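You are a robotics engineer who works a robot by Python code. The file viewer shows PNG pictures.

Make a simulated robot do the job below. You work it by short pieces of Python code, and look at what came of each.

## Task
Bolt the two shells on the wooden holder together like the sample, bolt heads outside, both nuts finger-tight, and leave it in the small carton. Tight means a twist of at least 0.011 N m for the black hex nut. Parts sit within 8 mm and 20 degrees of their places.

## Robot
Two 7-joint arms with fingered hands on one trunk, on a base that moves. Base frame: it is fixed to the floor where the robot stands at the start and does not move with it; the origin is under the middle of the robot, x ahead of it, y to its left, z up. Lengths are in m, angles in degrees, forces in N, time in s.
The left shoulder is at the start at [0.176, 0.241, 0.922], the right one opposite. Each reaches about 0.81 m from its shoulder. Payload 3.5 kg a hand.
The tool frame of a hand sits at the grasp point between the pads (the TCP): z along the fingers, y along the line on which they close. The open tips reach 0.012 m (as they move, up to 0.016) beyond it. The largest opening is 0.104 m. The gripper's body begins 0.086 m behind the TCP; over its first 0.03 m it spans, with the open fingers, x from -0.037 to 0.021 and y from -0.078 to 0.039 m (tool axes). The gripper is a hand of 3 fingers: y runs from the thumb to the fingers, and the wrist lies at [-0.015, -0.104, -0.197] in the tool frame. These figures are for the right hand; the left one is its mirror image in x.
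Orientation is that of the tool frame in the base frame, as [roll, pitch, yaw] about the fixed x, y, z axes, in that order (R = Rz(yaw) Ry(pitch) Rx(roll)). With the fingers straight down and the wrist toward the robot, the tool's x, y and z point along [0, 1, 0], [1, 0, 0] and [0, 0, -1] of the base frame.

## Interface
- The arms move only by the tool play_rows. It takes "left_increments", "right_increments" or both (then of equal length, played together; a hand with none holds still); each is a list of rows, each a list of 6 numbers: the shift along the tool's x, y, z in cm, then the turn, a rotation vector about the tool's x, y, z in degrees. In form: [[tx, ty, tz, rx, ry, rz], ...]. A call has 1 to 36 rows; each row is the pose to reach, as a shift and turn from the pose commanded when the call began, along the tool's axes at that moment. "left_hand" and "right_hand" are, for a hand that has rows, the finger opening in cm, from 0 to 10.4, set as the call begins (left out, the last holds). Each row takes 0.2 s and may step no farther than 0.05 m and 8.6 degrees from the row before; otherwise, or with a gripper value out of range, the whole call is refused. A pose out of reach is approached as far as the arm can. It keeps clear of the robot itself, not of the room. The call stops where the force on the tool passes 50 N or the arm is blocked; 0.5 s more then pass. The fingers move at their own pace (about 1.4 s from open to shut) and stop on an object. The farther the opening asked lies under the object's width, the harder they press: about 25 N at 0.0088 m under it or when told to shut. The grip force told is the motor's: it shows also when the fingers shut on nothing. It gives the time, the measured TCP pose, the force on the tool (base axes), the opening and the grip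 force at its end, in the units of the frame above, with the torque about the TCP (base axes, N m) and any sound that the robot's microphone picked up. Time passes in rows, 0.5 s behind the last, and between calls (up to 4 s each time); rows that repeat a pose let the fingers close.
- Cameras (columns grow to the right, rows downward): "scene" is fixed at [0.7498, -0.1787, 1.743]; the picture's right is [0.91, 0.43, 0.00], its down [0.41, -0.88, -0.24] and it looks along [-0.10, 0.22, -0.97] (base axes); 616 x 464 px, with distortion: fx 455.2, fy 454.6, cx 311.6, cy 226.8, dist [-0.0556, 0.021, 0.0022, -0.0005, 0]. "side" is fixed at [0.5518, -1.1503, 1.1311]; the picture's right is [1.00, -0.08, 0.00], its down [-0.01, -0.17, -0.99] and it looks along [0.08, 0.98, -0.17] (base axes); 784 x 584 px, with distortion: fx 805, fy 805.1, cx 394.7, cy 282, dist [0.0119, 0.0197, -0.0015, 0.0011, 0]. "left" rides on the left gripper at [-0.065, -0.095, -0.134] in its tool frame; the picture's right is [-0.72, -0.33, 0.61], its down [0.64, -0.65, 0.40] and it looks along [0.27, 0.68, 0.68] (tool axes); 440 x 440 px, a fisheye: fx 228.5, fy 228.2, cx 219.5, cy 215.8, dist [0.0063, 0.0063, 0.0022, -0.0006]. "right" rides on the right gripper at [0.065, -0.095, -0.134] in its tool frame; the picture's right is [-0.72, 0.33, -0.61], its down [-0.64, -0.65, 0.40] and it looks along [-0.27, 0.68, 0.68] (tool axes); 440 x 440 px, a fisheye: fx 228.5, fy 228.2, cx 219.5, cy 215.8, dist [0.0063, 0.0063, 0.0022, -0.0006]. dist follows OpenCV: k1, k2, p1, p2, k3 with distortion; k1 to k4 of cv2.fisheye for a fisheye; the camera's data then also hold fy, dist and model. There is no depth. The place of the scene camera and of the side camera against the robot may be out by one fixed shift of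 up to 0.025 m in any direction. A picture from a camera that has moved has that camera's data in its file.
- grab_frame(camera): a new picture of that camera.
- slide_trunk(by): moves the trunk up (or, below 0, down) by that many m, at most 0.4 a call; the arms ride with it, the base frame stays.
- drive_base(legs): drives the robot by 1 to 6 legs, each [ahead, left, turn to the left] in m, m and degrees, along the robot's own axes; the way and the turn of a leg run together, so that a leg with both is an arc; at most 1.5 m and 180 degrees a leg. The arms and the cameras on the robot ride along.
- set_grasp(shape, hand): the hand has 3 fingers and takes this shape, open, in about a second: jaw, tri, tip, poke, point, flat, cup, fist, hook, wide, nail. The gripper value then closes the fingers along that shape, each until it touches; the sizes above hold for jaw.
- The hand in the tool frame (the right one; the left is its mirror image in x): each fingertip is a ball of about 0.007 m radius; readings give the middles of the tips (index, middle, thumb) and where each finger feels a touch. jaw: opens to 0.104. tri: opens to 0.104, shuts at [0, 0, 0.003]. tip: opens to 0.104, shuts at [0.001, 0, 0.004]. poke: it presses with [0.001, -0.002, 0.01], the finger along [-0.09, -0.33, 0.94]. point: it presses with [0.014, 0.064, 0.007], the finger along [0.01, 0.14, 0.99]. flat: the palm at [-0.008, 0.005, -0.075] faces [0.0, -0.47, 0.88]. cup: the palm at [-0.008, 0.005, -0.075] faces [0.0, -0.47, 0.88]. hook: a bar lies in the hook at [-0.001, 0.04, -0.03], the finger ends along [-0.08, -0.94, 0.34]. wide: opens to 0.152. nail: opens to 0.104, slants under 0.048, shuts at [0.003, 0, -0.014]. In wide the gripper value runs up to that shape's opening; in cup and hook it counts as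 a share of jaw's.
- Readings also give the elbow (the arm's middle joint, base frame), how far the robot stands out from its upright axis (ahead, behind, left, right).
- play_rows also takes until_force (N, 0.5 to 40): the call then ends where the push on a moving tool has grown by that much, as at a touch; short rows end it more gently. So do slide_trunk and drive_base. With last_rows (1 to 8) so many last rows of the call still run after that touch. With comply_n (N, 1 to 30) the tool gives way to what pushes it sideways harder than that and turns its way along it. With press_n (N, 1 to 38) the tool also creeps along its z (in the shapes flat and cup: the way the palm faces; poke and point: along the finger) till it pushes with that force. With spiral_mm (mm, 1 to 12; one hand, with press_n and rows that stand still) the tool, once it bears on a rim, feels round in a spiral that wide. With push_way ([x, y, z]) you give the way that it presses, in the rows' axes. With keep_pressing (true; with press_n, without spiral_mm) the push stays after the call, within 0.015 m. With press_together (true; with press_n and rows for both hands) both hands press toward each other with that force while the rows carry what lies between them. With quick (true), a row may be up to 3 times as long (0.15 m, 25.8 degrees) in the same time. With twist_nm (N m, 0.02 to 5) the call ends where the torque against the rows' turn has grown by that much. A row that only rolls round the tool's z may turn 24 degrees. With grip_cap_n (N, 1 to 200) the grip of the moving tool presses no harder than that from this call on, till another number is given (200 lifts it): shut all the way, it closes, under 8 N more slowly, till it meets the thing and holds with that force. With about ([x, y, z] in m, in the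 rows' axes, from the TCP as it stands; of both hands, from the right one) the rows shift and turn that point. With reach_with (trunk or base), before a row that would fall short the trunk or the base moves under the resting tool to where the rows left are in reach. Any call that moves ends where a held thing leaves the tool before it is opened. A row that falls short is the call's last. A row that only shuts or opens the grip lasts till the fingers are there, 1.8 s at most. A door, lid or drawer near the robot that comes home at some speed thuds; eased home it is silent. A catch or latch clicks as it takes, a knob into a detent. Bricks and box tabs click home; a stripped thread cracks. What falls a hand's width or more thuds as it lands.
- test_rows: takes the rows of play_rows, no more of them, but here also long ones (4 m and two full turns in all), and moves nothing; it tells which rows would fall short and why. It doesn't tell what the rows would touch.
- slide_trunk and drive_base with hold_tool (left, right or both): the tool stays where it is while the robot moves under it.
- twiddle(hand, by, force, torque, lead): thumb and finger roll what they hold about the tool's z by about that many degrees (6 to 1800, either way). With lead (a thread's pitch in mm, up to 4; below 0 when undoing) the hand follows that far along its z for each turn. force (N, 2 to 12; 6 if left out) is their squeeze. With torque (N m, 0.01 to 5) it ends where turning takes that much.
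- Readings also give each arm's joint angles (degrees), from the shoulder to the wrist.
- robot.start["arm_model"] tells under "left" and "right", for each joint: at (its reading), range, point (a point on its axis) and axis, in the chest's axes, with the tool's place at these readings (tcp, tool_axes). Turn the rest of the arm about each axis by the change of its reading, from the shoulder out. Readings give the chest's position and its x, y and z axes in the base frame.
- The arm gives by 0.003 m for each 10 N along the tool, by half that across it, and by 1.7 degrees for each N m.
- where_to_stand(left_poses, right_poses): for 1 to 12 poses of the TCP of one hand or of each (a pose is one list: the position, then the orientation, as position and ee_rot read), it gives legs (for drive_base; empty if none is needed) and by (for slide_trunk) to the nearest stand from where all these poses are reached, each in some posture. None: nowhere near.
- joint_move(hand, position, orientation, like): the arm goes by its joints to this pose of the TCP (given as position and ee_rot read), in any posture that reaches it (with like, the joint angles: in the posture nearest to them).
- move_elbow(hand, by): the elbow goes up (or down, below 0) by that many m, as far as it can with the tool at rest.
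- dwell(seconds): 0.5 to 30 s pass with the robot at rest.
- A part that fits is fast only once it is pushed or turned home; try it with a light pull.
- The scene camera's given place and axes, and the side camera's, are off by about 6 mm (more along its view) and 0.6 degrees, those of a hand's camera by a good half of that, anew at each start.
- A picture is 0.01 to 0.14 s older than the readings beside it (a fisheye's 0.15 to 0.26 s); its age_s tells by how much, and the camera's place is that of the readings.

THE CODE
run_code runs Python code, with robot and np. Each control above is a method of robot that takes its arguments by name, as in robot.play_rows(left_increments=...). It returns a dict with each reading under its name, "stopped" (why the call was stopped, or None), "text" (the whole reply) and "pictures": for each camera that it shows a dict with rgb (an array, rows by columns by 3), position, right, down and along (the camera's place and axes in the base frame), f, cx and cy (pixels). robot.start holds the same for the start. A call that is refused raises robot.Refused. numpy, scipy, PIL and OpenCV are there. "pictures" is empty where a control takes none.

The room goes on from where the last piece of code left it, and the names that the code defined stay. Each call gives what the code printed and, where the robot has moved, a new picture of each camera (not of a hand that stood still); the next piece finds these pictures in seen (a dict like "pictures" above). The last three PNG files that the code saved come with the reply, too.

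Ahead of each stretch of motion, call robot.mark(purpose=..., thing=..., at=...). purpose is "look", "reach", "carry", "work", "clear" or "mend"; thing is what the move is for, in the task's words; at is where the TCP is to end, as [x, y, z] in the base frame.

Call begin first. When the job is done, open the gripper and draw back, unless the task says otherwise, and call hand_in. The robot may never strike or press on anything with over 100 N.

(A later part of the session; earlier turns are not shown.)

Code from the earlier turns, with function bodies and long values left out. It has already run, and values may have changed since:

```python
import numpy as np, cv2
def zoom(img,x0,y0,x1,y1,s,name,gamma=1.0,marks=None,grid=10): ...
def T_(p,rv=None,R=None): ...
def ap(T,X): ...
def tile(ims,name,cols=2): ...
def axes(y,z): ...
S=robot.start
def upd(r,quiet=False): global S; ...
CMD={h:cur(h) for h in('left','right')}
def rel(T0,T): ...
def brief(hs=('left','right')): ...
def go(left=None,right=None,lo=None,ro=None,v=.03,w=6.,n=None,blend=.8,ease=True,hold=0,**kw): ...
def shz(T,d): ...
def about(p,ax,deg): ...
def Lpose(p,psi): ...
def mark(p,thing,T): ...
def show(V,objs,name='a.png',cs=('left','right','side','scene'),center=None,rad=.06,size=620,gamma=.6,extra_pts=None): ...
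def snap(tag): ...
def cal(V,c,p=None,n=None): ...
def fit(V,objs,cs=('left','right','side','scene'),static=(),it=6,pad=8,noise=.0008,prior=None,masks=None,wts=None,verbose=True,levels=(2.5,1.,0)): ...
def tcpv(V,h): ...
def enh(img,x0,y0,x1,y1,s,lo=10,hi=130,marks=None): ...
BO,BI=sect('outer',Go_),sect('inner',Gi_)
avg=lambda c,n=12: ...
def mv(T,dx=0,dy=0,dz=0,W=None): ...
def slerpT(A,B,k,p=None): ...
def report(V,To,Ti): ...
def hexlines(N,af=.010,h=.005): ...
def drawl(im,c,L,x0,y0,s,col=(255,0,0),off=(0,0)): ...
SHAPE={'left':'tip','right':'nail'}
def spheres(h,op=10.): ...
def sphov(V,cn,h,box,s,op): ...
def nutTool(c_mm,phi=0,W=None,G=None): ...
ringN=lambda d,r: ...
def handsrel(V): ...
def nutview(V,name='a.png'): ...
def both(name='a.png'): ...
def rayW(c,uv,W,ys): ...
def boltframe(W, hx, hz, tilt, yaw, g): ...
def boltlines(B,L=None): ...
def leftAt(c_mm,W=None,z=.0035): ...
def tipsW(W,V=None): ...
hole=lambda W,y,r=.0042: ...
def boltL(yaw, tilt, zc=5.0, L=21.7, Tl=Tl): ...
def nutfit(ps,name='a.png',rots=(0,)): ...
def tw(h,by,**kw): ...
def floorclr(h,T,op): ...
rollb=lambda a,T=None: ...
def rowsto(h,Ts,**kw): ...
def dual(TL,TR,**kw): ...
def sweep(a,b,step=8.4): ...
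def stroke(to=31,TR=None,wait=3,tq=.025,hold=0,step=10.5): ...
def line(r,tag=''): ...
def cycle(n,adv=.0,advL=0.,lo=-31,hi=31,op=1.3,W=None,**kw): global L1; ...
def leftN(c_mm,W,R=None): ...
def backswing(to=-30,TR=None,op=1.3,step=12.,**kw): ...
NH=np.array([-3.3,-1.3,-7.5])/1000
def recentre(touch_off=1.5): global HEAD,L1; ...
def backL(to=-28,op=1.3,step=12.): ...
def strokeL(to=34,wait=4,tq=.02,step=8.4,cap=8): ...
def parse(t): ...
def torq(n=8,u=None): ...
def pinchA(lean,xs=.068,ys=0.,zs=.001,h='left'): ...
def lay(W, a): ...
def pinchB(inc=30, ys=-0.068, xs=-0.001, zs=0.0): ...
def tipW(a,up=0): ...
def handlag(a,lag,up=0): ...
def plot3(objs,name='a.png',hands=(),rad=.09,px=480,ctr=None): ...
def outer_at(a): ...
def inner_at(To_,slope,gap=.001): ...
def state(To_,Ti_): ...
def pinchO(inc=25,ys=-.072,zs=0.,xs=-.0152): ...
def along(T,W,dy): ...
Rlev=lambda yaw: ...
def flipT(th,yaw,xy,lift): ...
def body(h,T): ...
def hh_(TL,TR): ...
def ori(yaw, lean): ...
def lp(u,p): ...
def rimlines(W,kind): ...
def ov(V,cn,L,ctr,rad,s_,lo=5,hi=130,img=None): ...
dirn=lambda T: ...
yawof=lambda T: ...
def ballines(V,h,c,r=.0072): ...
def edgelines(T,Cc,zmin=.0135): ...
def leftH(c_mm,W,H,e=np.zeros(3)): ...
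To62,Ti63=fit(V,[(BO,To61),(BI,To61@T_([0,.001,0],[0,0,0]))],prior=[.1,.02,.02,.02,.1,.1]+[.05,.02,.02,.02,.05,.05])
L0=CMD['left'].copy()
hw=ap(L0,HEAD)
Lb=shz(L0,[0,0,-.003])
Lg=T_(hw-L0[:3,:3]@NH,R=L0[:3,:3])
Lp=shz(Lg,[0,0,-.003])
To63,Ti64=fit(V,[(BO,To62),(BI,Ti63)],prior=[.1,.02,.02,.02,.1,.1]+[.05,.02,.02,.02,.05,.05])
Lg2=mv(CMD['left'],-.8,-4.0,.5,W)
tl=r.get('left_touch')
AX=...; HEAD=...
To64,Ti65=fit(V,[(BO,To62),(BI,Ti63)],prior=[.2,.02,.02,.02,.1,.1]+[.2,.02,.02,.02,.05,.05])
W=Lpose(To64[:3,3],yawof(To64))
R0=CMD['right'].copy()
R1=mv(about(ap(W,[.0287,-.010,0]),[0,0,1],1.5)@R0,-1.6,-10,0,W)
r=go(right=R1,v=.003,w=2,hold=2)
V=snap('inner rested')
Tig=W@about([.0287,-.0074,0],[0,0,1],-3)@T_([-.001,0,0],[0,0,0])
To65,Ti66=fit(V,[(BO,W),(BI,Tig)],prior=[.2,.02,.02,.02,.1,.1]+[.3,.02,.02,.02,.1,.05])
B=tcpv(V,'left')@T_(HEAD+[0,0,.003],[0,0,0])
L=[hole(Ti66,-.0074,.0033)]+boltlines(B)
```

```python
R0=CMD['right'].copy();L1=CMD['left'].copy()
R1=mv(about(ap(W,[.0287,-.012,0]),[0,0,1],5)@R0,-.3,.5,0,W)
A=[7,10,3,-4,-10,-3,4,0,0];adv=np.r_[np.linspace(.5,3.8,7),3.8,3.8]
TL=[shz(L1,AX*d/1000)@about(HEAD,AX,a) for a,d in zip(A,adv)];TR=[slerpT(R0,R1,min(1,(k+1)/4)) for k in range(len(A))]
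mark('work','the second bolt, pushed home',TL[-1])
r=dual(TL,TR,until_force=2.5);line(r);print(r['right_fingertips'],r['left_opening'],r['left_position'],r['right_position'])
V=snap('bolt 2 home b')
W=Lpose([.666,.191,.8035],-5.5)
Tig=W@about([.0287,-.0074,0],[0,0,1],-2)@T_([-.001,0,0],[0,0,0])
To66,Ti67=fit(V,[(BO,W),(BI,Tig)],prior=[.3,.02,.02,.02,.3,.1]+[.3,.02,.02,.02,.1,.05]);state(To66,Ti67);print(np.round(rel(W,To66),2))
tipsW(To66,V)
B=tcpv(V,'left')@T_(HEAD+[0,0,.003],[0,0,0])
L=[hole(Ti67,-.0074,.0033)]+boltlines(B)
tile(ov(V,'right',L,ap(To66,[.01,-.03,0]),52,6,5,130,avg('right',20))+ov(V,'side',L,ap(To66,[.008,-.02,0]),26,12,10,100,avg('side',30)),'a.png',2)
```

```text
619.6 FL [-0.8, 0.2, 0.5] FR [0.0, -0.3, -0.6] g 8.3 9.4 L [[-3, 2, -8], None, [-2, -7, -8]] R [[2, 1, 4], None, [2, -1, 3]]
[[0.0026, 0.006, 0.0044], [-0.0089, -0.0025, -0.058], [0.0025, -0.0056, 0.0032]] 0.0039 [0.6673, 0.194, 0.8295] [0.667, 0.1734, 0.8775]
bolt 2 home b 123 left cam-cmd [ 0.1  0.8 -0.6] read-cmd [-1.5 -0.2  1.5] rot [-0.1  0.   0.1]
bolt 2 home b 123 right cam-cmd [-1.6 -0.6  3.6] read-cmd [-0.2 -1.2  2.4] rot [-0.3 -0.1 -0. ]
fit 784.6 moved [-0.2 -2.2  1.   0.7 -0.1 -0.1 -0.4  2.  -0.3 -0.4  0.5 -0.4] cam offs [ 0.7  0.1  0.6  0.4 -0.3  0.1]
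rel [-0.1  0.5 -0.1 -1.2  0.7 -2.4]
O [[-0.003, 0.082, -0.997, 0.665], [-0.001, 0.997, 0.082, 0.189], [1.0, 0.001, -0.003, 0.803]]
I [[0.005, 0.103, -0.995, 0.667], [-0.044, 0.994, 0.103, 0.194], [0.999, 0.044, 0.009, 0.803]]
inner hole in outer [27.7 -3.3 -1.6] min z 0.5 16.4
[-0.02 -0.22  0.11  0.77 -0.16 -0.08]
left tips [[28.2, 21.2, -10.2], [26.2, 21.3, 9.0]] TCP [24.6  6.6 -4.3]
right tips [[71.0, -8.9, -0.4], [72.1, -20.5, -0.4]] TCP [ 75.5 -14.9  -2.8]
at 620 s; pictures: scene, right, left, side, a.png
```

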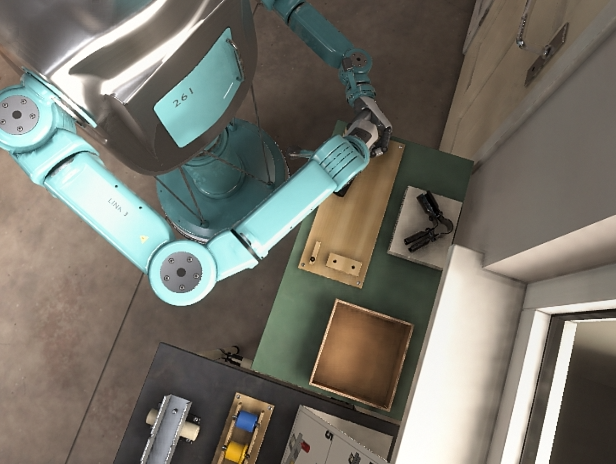

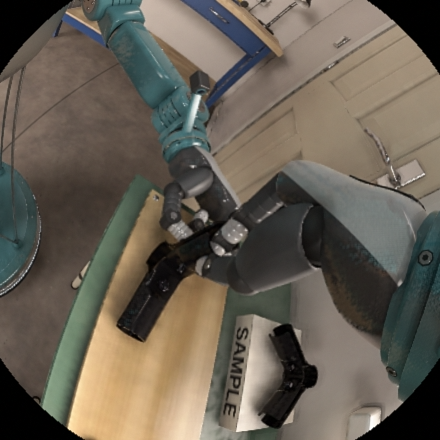

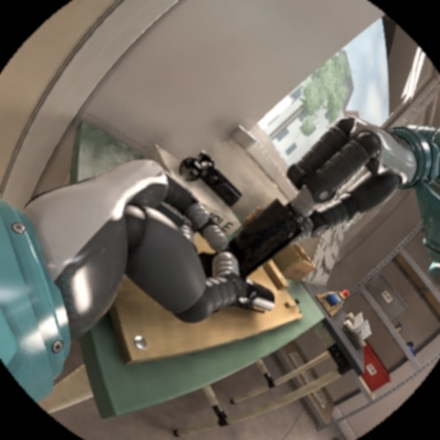

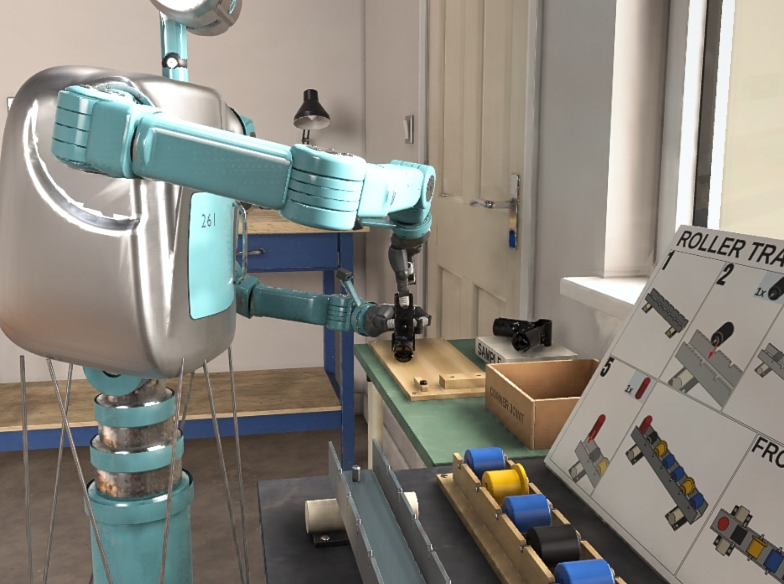

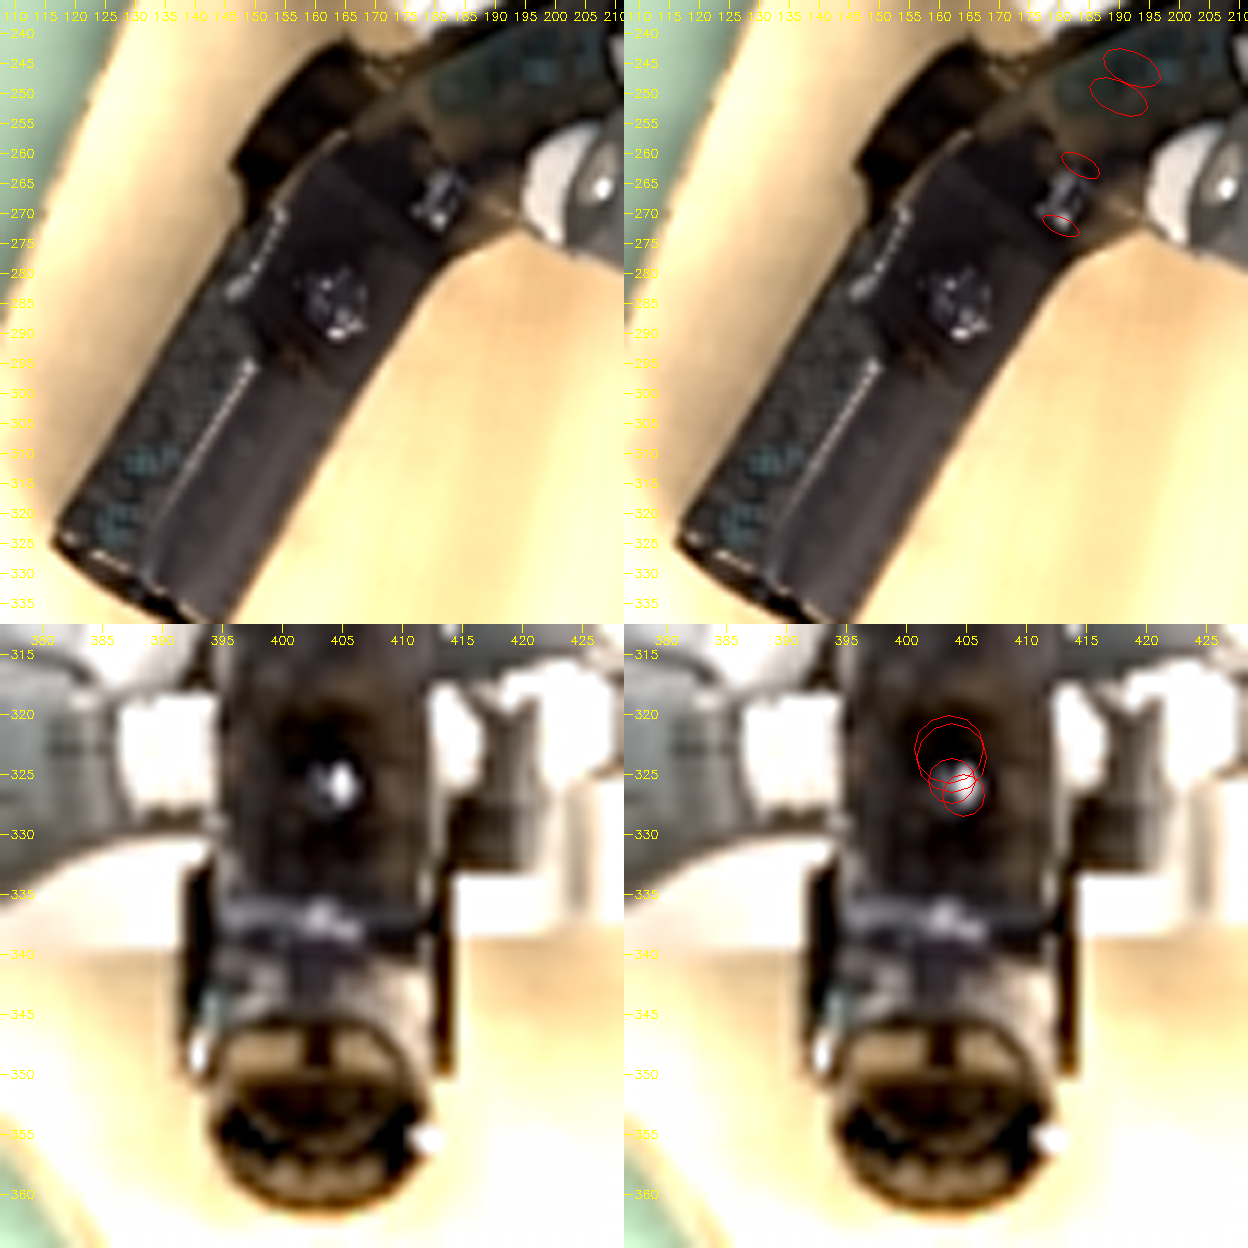

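```python
import inspect
V=snap('c1');brief()
print(S.get('left_touch'),S.get('right_touch'))
tile([zoom(avg('scene',6),300,100,440,240,5,None,.6),zoom(avg('side',6),330,230,500,400,4,None,.6),zoom(avg('left',6),110,110,330,330,3,None,.7),zoom(avg('right',6),110,110,330,330,3,None,.7)],'a.png',2)
```

```text
c1 124 left cam-cmd [ 0.1  0.8 -0.6] read-cmd [-1.5 -0.2  1.5] rot [-0.1  0.   0.1]
c1 124 right cam-cmd [-1.6 -0.6  3.6] read-cmd [-0.2 -1.2  2.4] rot [-0.3 -0.1 -0. ]
left pos [0.6673, 0.194, 0.8295] rot [105.5, 89.8, 13.9] F [-0.8, 0.2, 0.5] M [-0.01, 0.01, -0.02] open 0.0039 grip 8.3 
   tips [[-0.0036, 0.0067, -0.0143], [0.0089, -0.0016, -0.0591], [-0.0016, -0.0125, -0.0154]] q [-8.1, 18.1, -3.6, 104.5, 113.8, -35.2, -9.5] err(tool mm,deg) [-1.5 -1.5  0.3 -0.1  0.1  0.2]
right pos [0.667, 0.1734, 0.8775] rot [179.7, 3.0, 174.6] F [0.0, -0.3, -0.6] M [0.01, 0.0, 0.0] open 0.0007 grip 9.4 
   tips [[0.0026, 0.006, 0.0044], [-0.0089, -0.0025, -0.058], [0.0025, -0.0056, 0.0032]] q [86.9, 10.6, -87.8, 91.3, 86.2, -53.5, -20.2] err(tool mm,deg) [-0.1 -1.2 -2.4 -0.3 -0.   0.1]
[[-0.0028, 0.0024, -0.0079], None, [-0.0025, -0.0073, -0.0075]] [[0.0019, 0.001, 0.0037], None, [0.0023, -0.0009, 0.0032]]
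at 620 s; pictures: a.png
```

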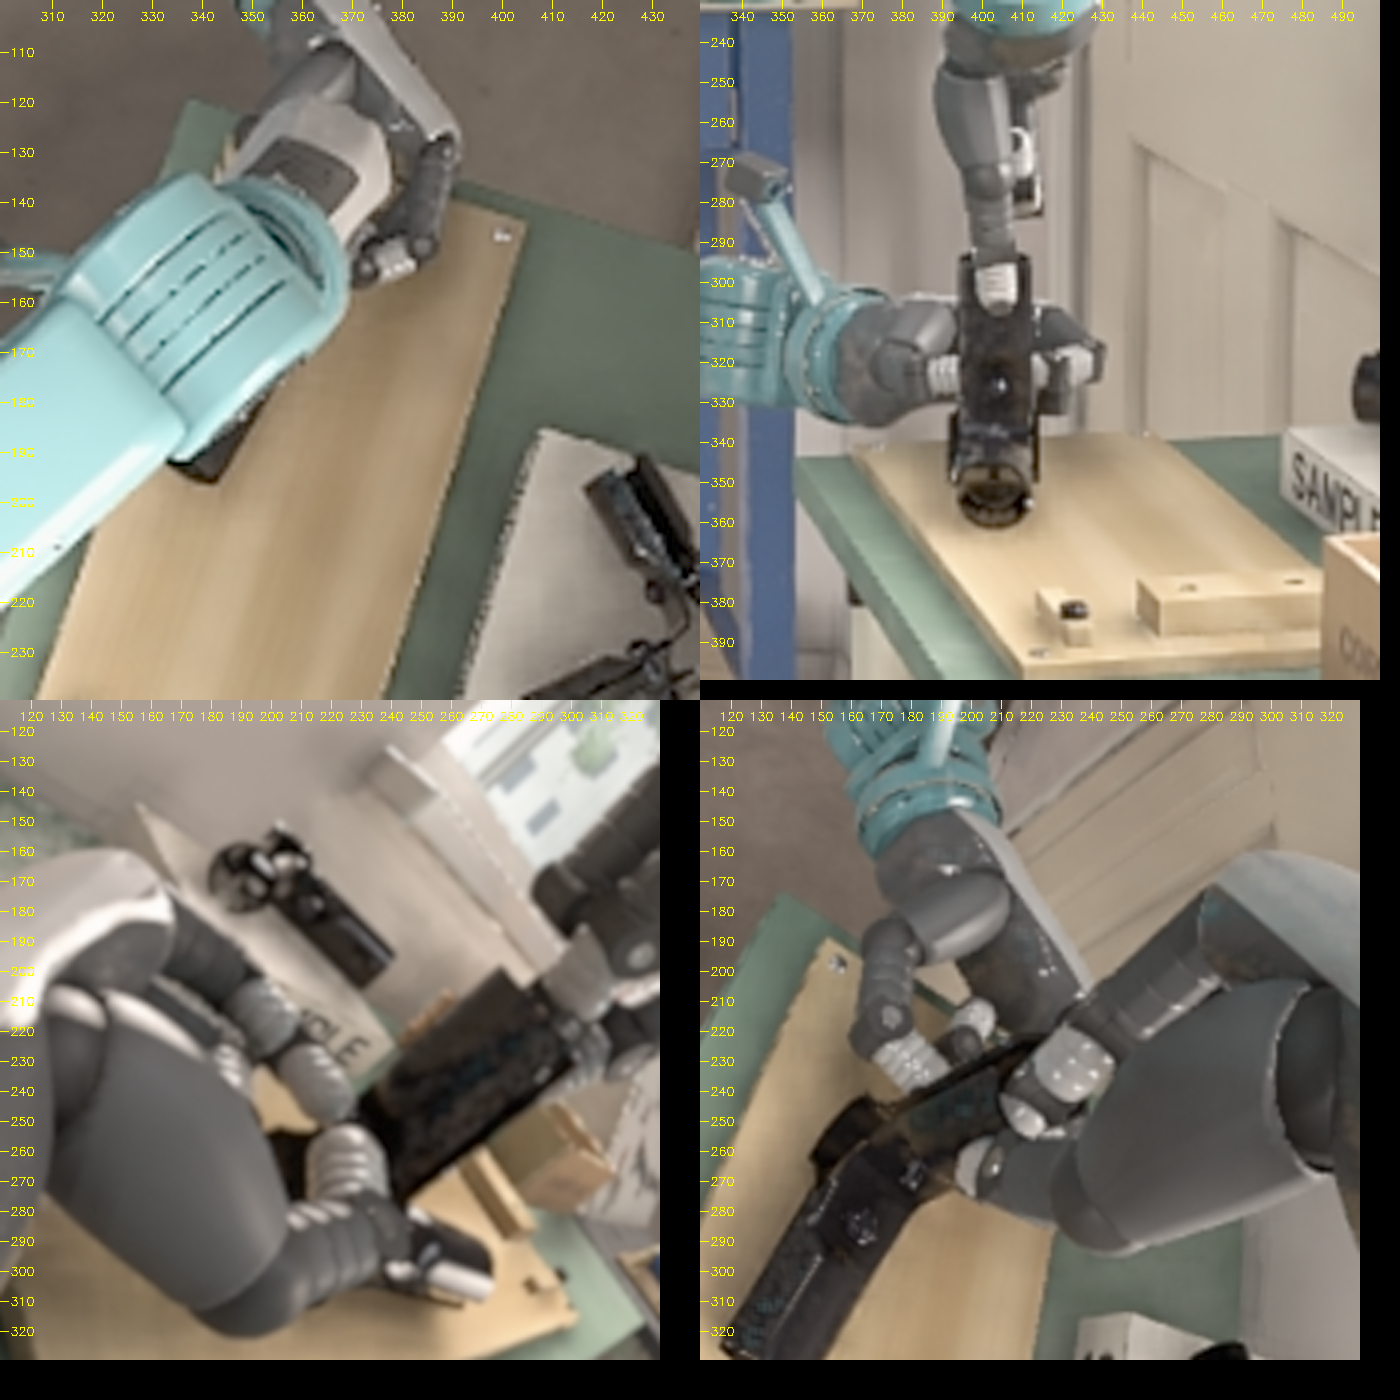

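View /workdir/runs/start0/a.png

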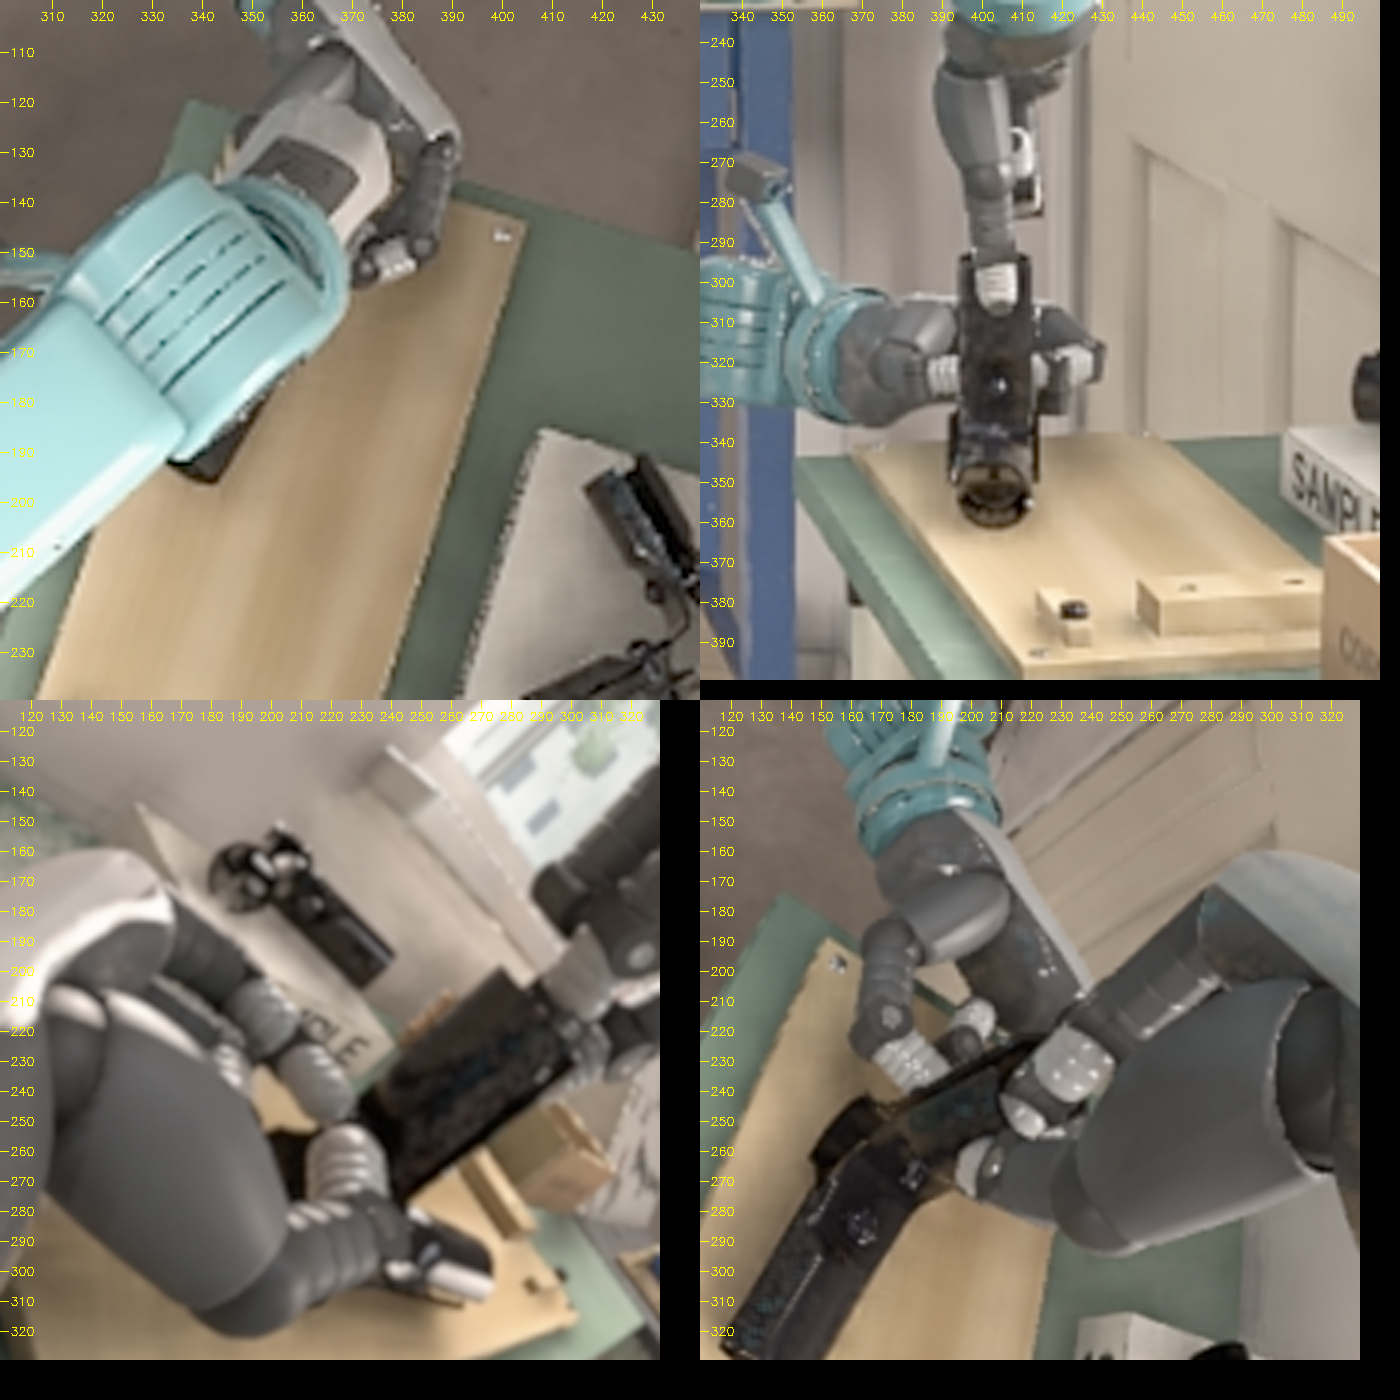

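```python
pr=[.1,.02,.02,.02,.1,.1]+[.1,.02,.02,.02,.05,.05]
To68,Ti68=fit(V,[(BO,To66),(BI,Ti67)],prior=pr)
state(To68,Ti68);tipsW(W,V)
print('W',W[:3].round(4).tolist())
print('head in W',(ap(np.linalg.inv(W)@tcpv(V,'left'),HEAD)*1000).round(1))
show(V,[ap(To68,BO),ap(Ti68,BI)],rad=.075,size=700)
```

```text
fit 754.7 moved [-0.3  0.1 -0.  -0.  -0.2  0.1 -2.1 -0.9 -0.3 -0.1 -0.4  1.3] cam offs [ 0.6  0.2  0.4  0.3 -0.3  0.1]
rel [-0.3  0.4 -0.2 -1.3  0.5 -1. ]
O [[-0.007, 0.083, -0.997, 0.665], [0.002, 0.997, 0.083, 0.189], [1.0, -0.001, -0.008, 0.803]]
I [[-0.0, 0.105, -0.994, 0.667], [-0.017, 0.994, 0.105, 0.193], [1.0, 0.017, 0.001, 0.8]]
inner hole in outer [25.5 -4.  -1.9] min z 0.2 15.9
left tips [[27.8, 19.3, -8.7], [25.8, 19.1, 10.5]] TCP [24.2  4.6 -3. ]
right tips [[70.8, -11.2, 0.8], [72.0, -22.8, 0.7]] TCP [ 75.3 -17.2  -1.6]
W [[0.0, 0.0958, -0.9954, 0.666], [0.0, 0.9954, 0.0958, 0.191], [1.0, 0.0, 0.0, 0.8035]]
head in W [27.6 11.9 -0.2]
at 620 s; pictures: a.png
```

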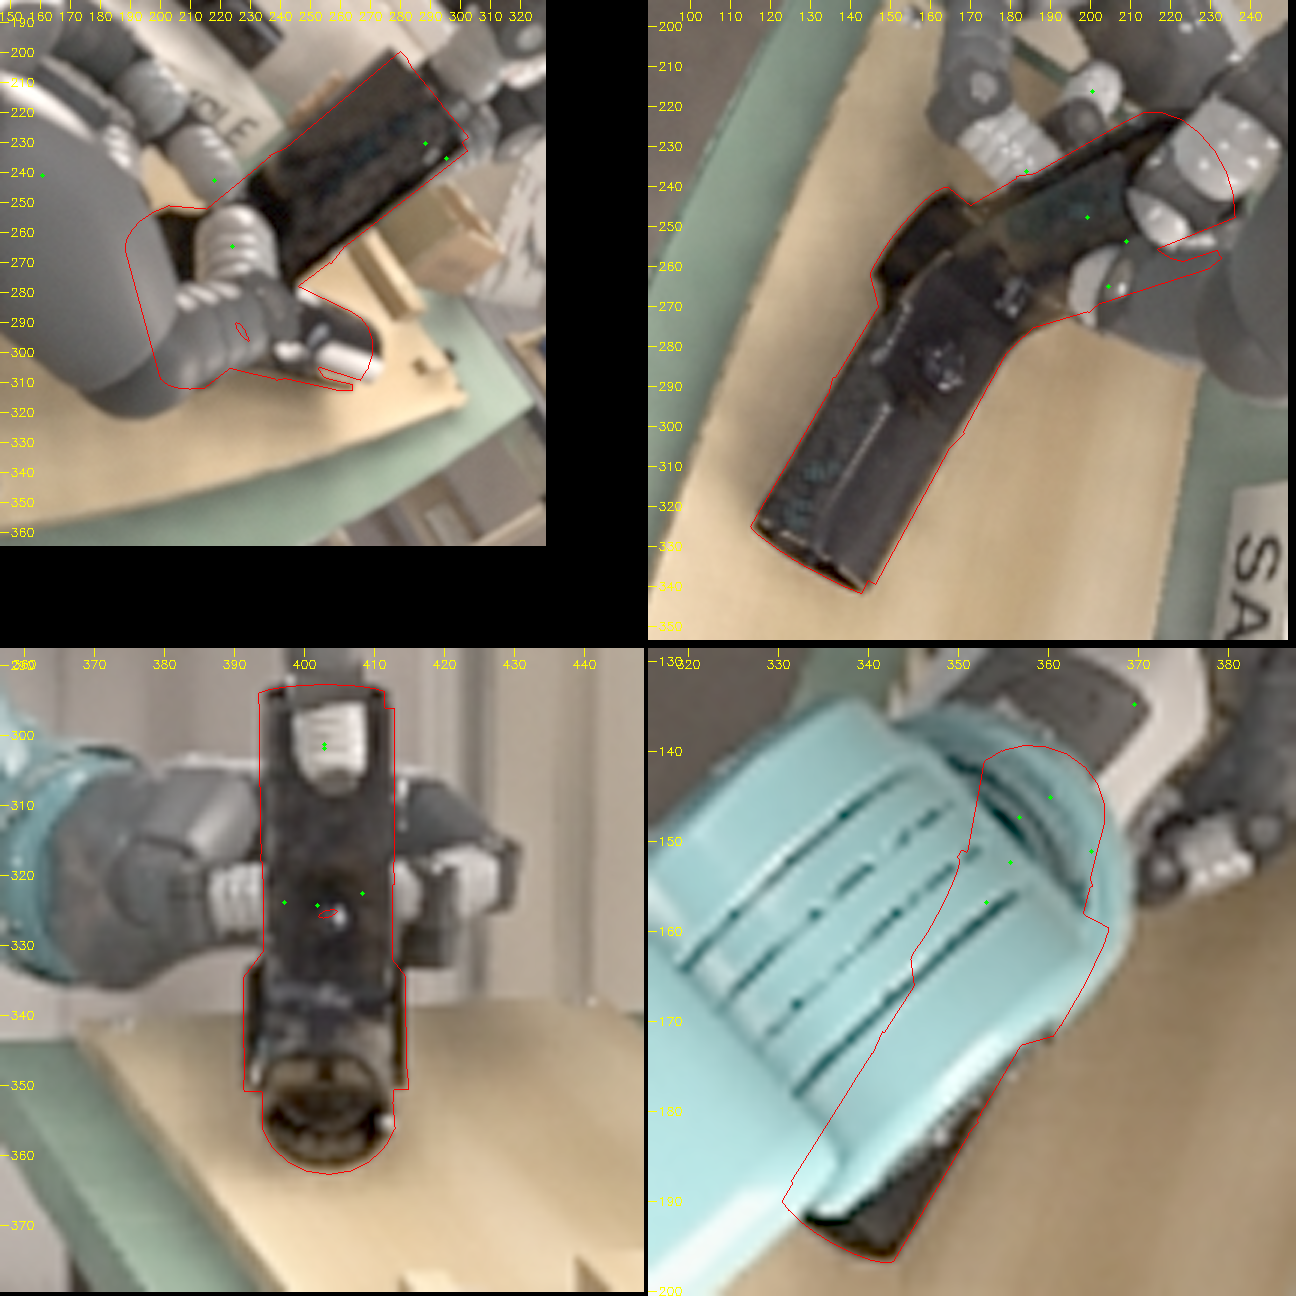

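```python
R0=CMD['right'].copy()
Ra=mv(R0,0,-1.0,0,W);Rb=mv(R0,6,-2.0,0,W);Rc=mv(R0,27,-4,0,W)
mark('clear','inner shell',Rc)
Ts=[slerpT(R0,Ra,u) for u in(.3,.7,1)]+[slerpT(Ra,Rb,u) for u in(.15,.4,.7,1)]+[slerpT(Rb,Rc,u) for u in(.15,.35,.6,.85,1)]
r=rowsto('right',Ts,right_hand=.55);line(r)
V=snap('rel')
To69,Ti69=fit(V,[(BO,To68),(BI,Ti68)],prior=pr);state(To69,Ti69)
show(V,[ap(To69,BO),ap(Ti69,BI)],rad=.075,size=700)
```

```text
t 622.9
  + left_touch : [[-0.0028, 0.0027, -0.0077], None, [-0.0033, -0.0068, -0.0073]]
  + right joints allow a turn about the tool's z of : [150.0, -80.0]
 622.9 FL [-0.4, 0.0, 1.0] FR [-0.6, -0.4, 0.6] g 8.3 0.0 L [[-3, 3, -8], None, [-3, -7, -7]] R None
rel 125 left cam-cmd [-0.1  0.6 -0.5] read-cmd [-1.6 -0.4  1.6] rot [-0.1 -0.   0.1]
rel 125 right cam-cmd [-0.3 -2.3  2.6] read-cmd [-1.6 -2.1  2.8] rot [-0.4  0.  -0. ]
fit 944.4 moved [-0.4 -1.1  2.  -1.8 -6.1 -1.1  0.  -0.5 -0.4 -2.1 -2.8 -5.8] cam offs [ 1.2  0.2  1.5  0.3  0.3 -0.3]
rel [-0.1  0.7 -0.4 -2.2  4.3 -6.2]
O [[-0.131, 0.116, -0.984, 0.665], [-0.009, 0.993, 0.119, 0.188], [0.991, 0.024, -0.129, 0.803]]
I [[-0.071, 0.143, -0.987, 0.67], [-0.125, 0.981, 0.151, 0.194], [0.99, 0.134, -0.051, 0.803]]
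inner hole in outer [26.9 -3.7 -6.2] min z -2.2 8.6
at 623 s; pictures: scene, right, side, a.png
```

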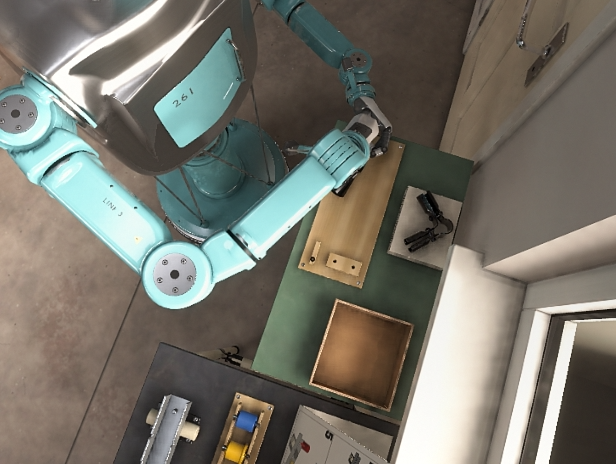

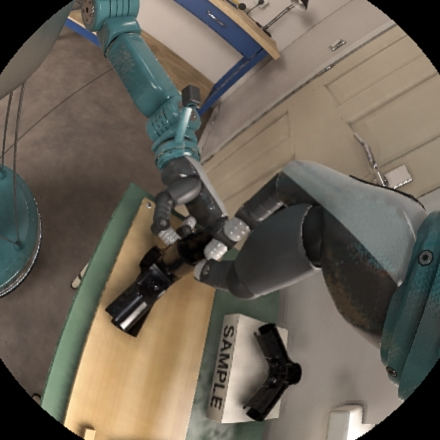

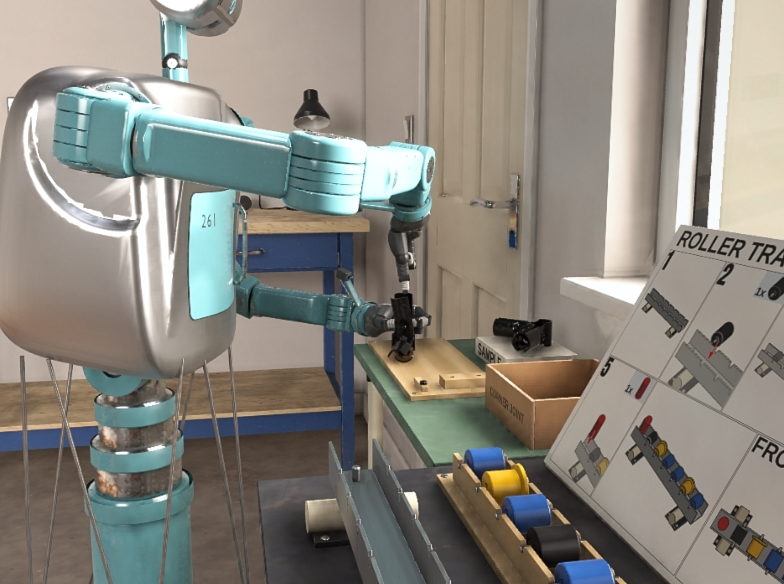

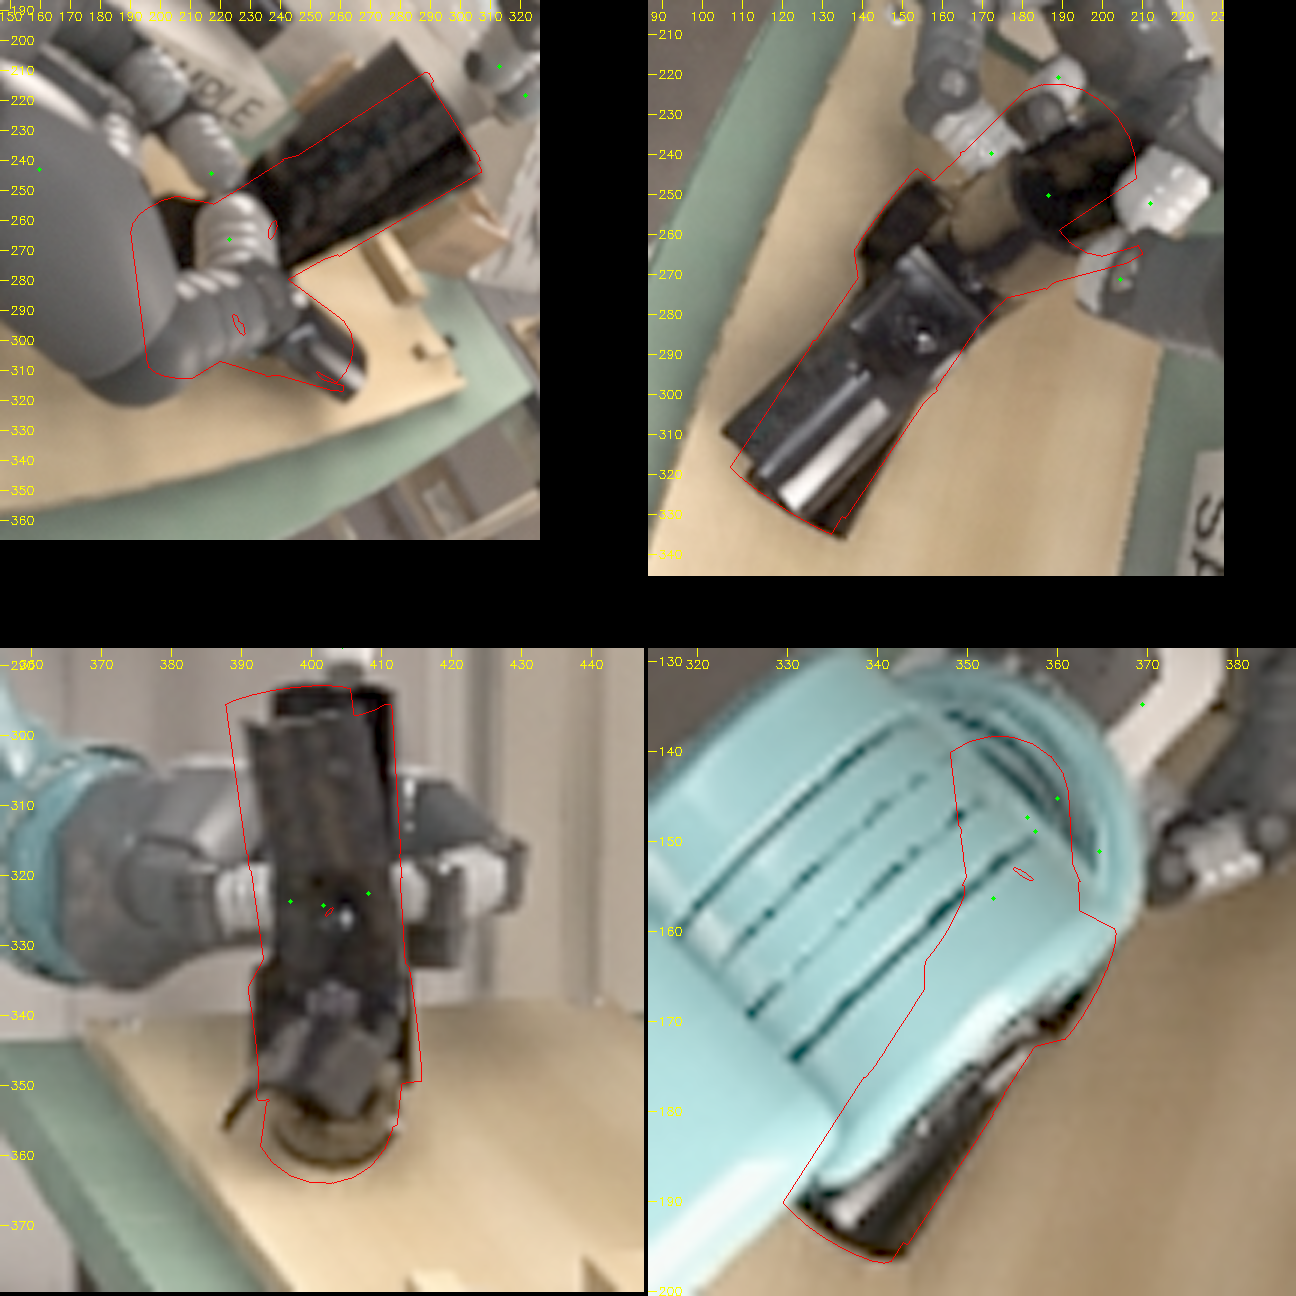

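```python
pr2=[.1,.05,.05,.05,.15,.15]+[.02,.01,.01,.005,.005,.005]
best=None
for yaw in(-8,-14):
  for pit in(-8,-12):
    T0=Ti68@about(np.array([.0287,-.0074,0]),np.array([1.,0,0]),yaw)@about(np.array([.0287,-.0074,0]),np.array([0,0,1.]),pit)@about(np.array([.0287,-.0074,0]),np.array([0,1.,0]),5)
    a,b=fit(V,[(BO,To68),(BI,T0)],prior=pr2);state(a,b)
To69,Ti69=a,b
show(V,[ap(To69,BO),ap(Ti69,BI)],rad=.075,size=700)
```

```text
fit 914.4 moved [ -0.1  -1.3   1.8  -0.1  -6.7  -0.3  -4.2  -3.2  -2.3  -4.5 -15.    7.9] cam offs [ 0.3  0.2  0.9 -0.3  0.3 -0.4]
rel [ -1.1   0.1  -1.  -14.7  -3.5   2.6]
O [[-0.141, 0.084, -0.986, 0.664], [0.007, 0.996, 0.084, 0.188], [0.99, 0.005, -0.141, 0.803]]
I [[-0.19, 0.338, -0.922, 0.676], [0.064, 0.941, 0.332, 0.188], [0.98, 0.004, -0.2, 0.793]]
inner hole in outer [17.4 -4.5 -6.1] min z -2.2 7.2
fit 917.1 moved [ -0.1  -1.3   1.7  -0.   -6.2  -0.1   0.3  -4.   -1.5  -4.  -15.    8.2] cam offs [ 0.6  0.2  0.8 -0.2  0.2 -0.4]
rel [ -0.7   0.2  -1.  -14.8  -4.2  -1.4]
O [[-0.13, 0.083, -0.988, 0.664], [0.01, 0.997, 0.083, 0.188], [0.991, 0.001, -0.131, 0.803]]
I [[-0.206, 0.327, -0.922, 0.675], [0.001, 0.942, 0.334, 0.189], [0.979, 0.068, -0.195, 0.798]]
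inner hole in outer [21.7 -5.6 -5.8] min z -2.1 6.9
fit 911.2 moved [ -0.1  -1.2   1.8  -0.1  -6.6  -0.3  -4.1  -2.7  -4.3   0.9 -13.8   7.5] cam offs [ 0.4  0.2  0.9 -0.2  0.3 -0.4]
rel [ -1.1   0.2  -0.9 -14.5  -2.7   2.4]
O [[-0.139, 0.084, -0.987, 0.664], [0.007, 0.996, 0.083, 0.188], [0.99, 0.005, -0.139, 0.803]]
I [[-0.175, 0.333, -0.927, 0.675], [0.057, 0.943, 0.328, 0.189], [0.983, 0.005, -0.184, 0.793]]
inner hole in outer [17.5 -4.3 -6.4] min z -2.2 7.4
fit 914.7 moved [ -0.1  -1.4   1.7  -0.   -6.3  -0.1   0.7  -4.3  -3.6   1.3 -14.    7.4] cam offs [ 0.4  0.2  0.8 -0.1  0.1 -0.3]
rel [ -0.6   0.2  -1.  -14.8  -3.8  -1.9]
O [[-0.133, 0.083, -0.988, 0.664], [0.01, 0.997, 0.082, 0.188], [0.991, 0.001, -0.134, 0.803]]
I [[-0.203, 0.325, -0.923, 0.675], [-0.009, 0.943, 0.334, 0.189], [0.979, 0.076, -0.189, 0.798]]
inner hole in outer [22.  -6.2 -5.9] min z -2.2 6.6
at 623 s; pictures: a.png
```

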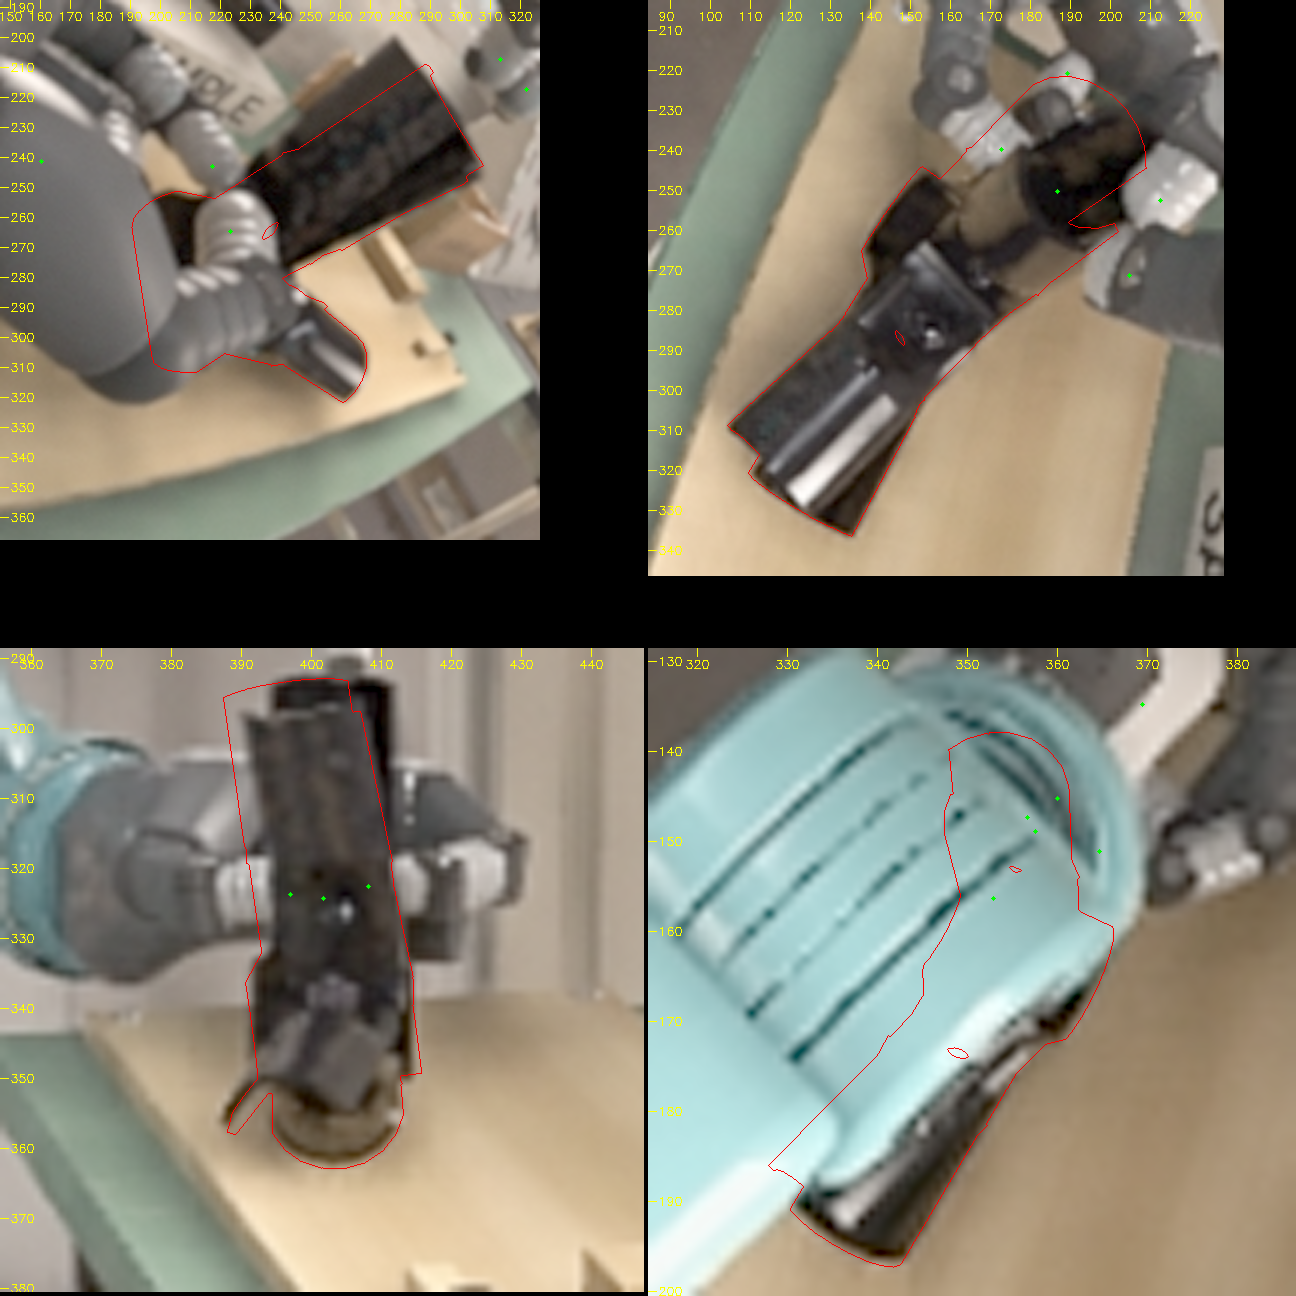

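```python
pr3=[.3,.3,.3,.3,1,.3]+[.02,.01,.01,.005,.005,.005]
hi_=np.array([.0287,-.0074,0])
for yaw,pit,rl in((-14,-10,-3),(-12,-14,-5),(-14,-6,-5)):
    T0=Ti68@about(hi_,np.array([1.,0,0]),yaw)@about(hi_,np.array([0,0,1.]),pit)@about(hi_,np.array([0,1.,0]),rl)
    a,b=fit(V,[(BO,To68),(BI,T0)],prior=pr3,levels=(1.5,.7,0));state(a,b)
To69,Ti69=a,b
show(V,[ap(To69,BO),ap(Ti69,BI)],rad=.075,size=700)
tile([enh(avg('right',10),130,245,200,315,10,5,130),enh(avg('side',10),385,305,425,365,12,5,110)],'b.png',2)
```

```text
fit 950.5 moved [-0.1 -0.9 -0.1  0.1 -0.1  0.1  1.9 -1.3 -2.2  1.8 -6.3  4. ] cam offs [ 1.6  0.5  1.  -0.5  0.5 -0.4]
rel [ -0.1   0.4  -1.  -14.4 -10.2  -5. ]
O [[-0.01, 0.082, -0.997, 0.665], [0.004, 0.997, 0.082, 0.188], [1.0, -0.003, -0.01, 0.803]]
I [[-0.2, 0.317, -0.927, 0.675], [-0.044, 0.942, 0.332, 0.192], [0.979, 0.107, -0.175, 0.802]]
inner hole in outer [26.  -4.5 -2.6] min z 0.0 7.9
fit 948.9 moved [-0.1 -0.9 -0.1  0.1 -0.1  0.1  3.1 -1.5 -1.6  0.4 -5.1  7.8] cam offs [ 1.5  0.5  1.  -0.5  0.5 -0.2]
rel [ -0.1   0.4  -1.  -14.7 -10.6  -4.7]
O [[-0.009, 0.082, -0.997, 0.665], [0.004, 0.997, 0.082, 0.188], [1.0, -0.003, -0.01, 0.803]]
I [[-0.205, 0.322, -0.924, 0.675], [-0.038, 0.941, 0.336, 0.192], [0.978, 0.104, -0.181, 0.802]]
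inner hole in outer [25.9 -4.4 -2.6] min z 0.0 7.9
fit 948.4 moved [-0.  -0.9 -0.1  0.  -0.1  0.1  0.8 -1.  -1.9  1.4 -4.6  0.5] cam offs [ 1.6  0.4  1.1 -0.5  0.4 -0.3]
rel [ -0.1   0.5  -1.  -14.4 -10.2  -5. ]
O [[-0.01, 0.082, -0.997, 0.665], [0.004, 0.997, 0.082, 0.188], [1.0, -0.003, -0.01, 0.803]]
I [[-0.2, 0.316, -0.928, 0.675], [-0.045, 0.943, 0.331, 0.192], [0.979, 0.108, -0.174, 0.802]]
inner hole in outer [26.  -4.5 -2.5] min z 0.1 8.0
at 623 s; pictures: a.png, b.png
```

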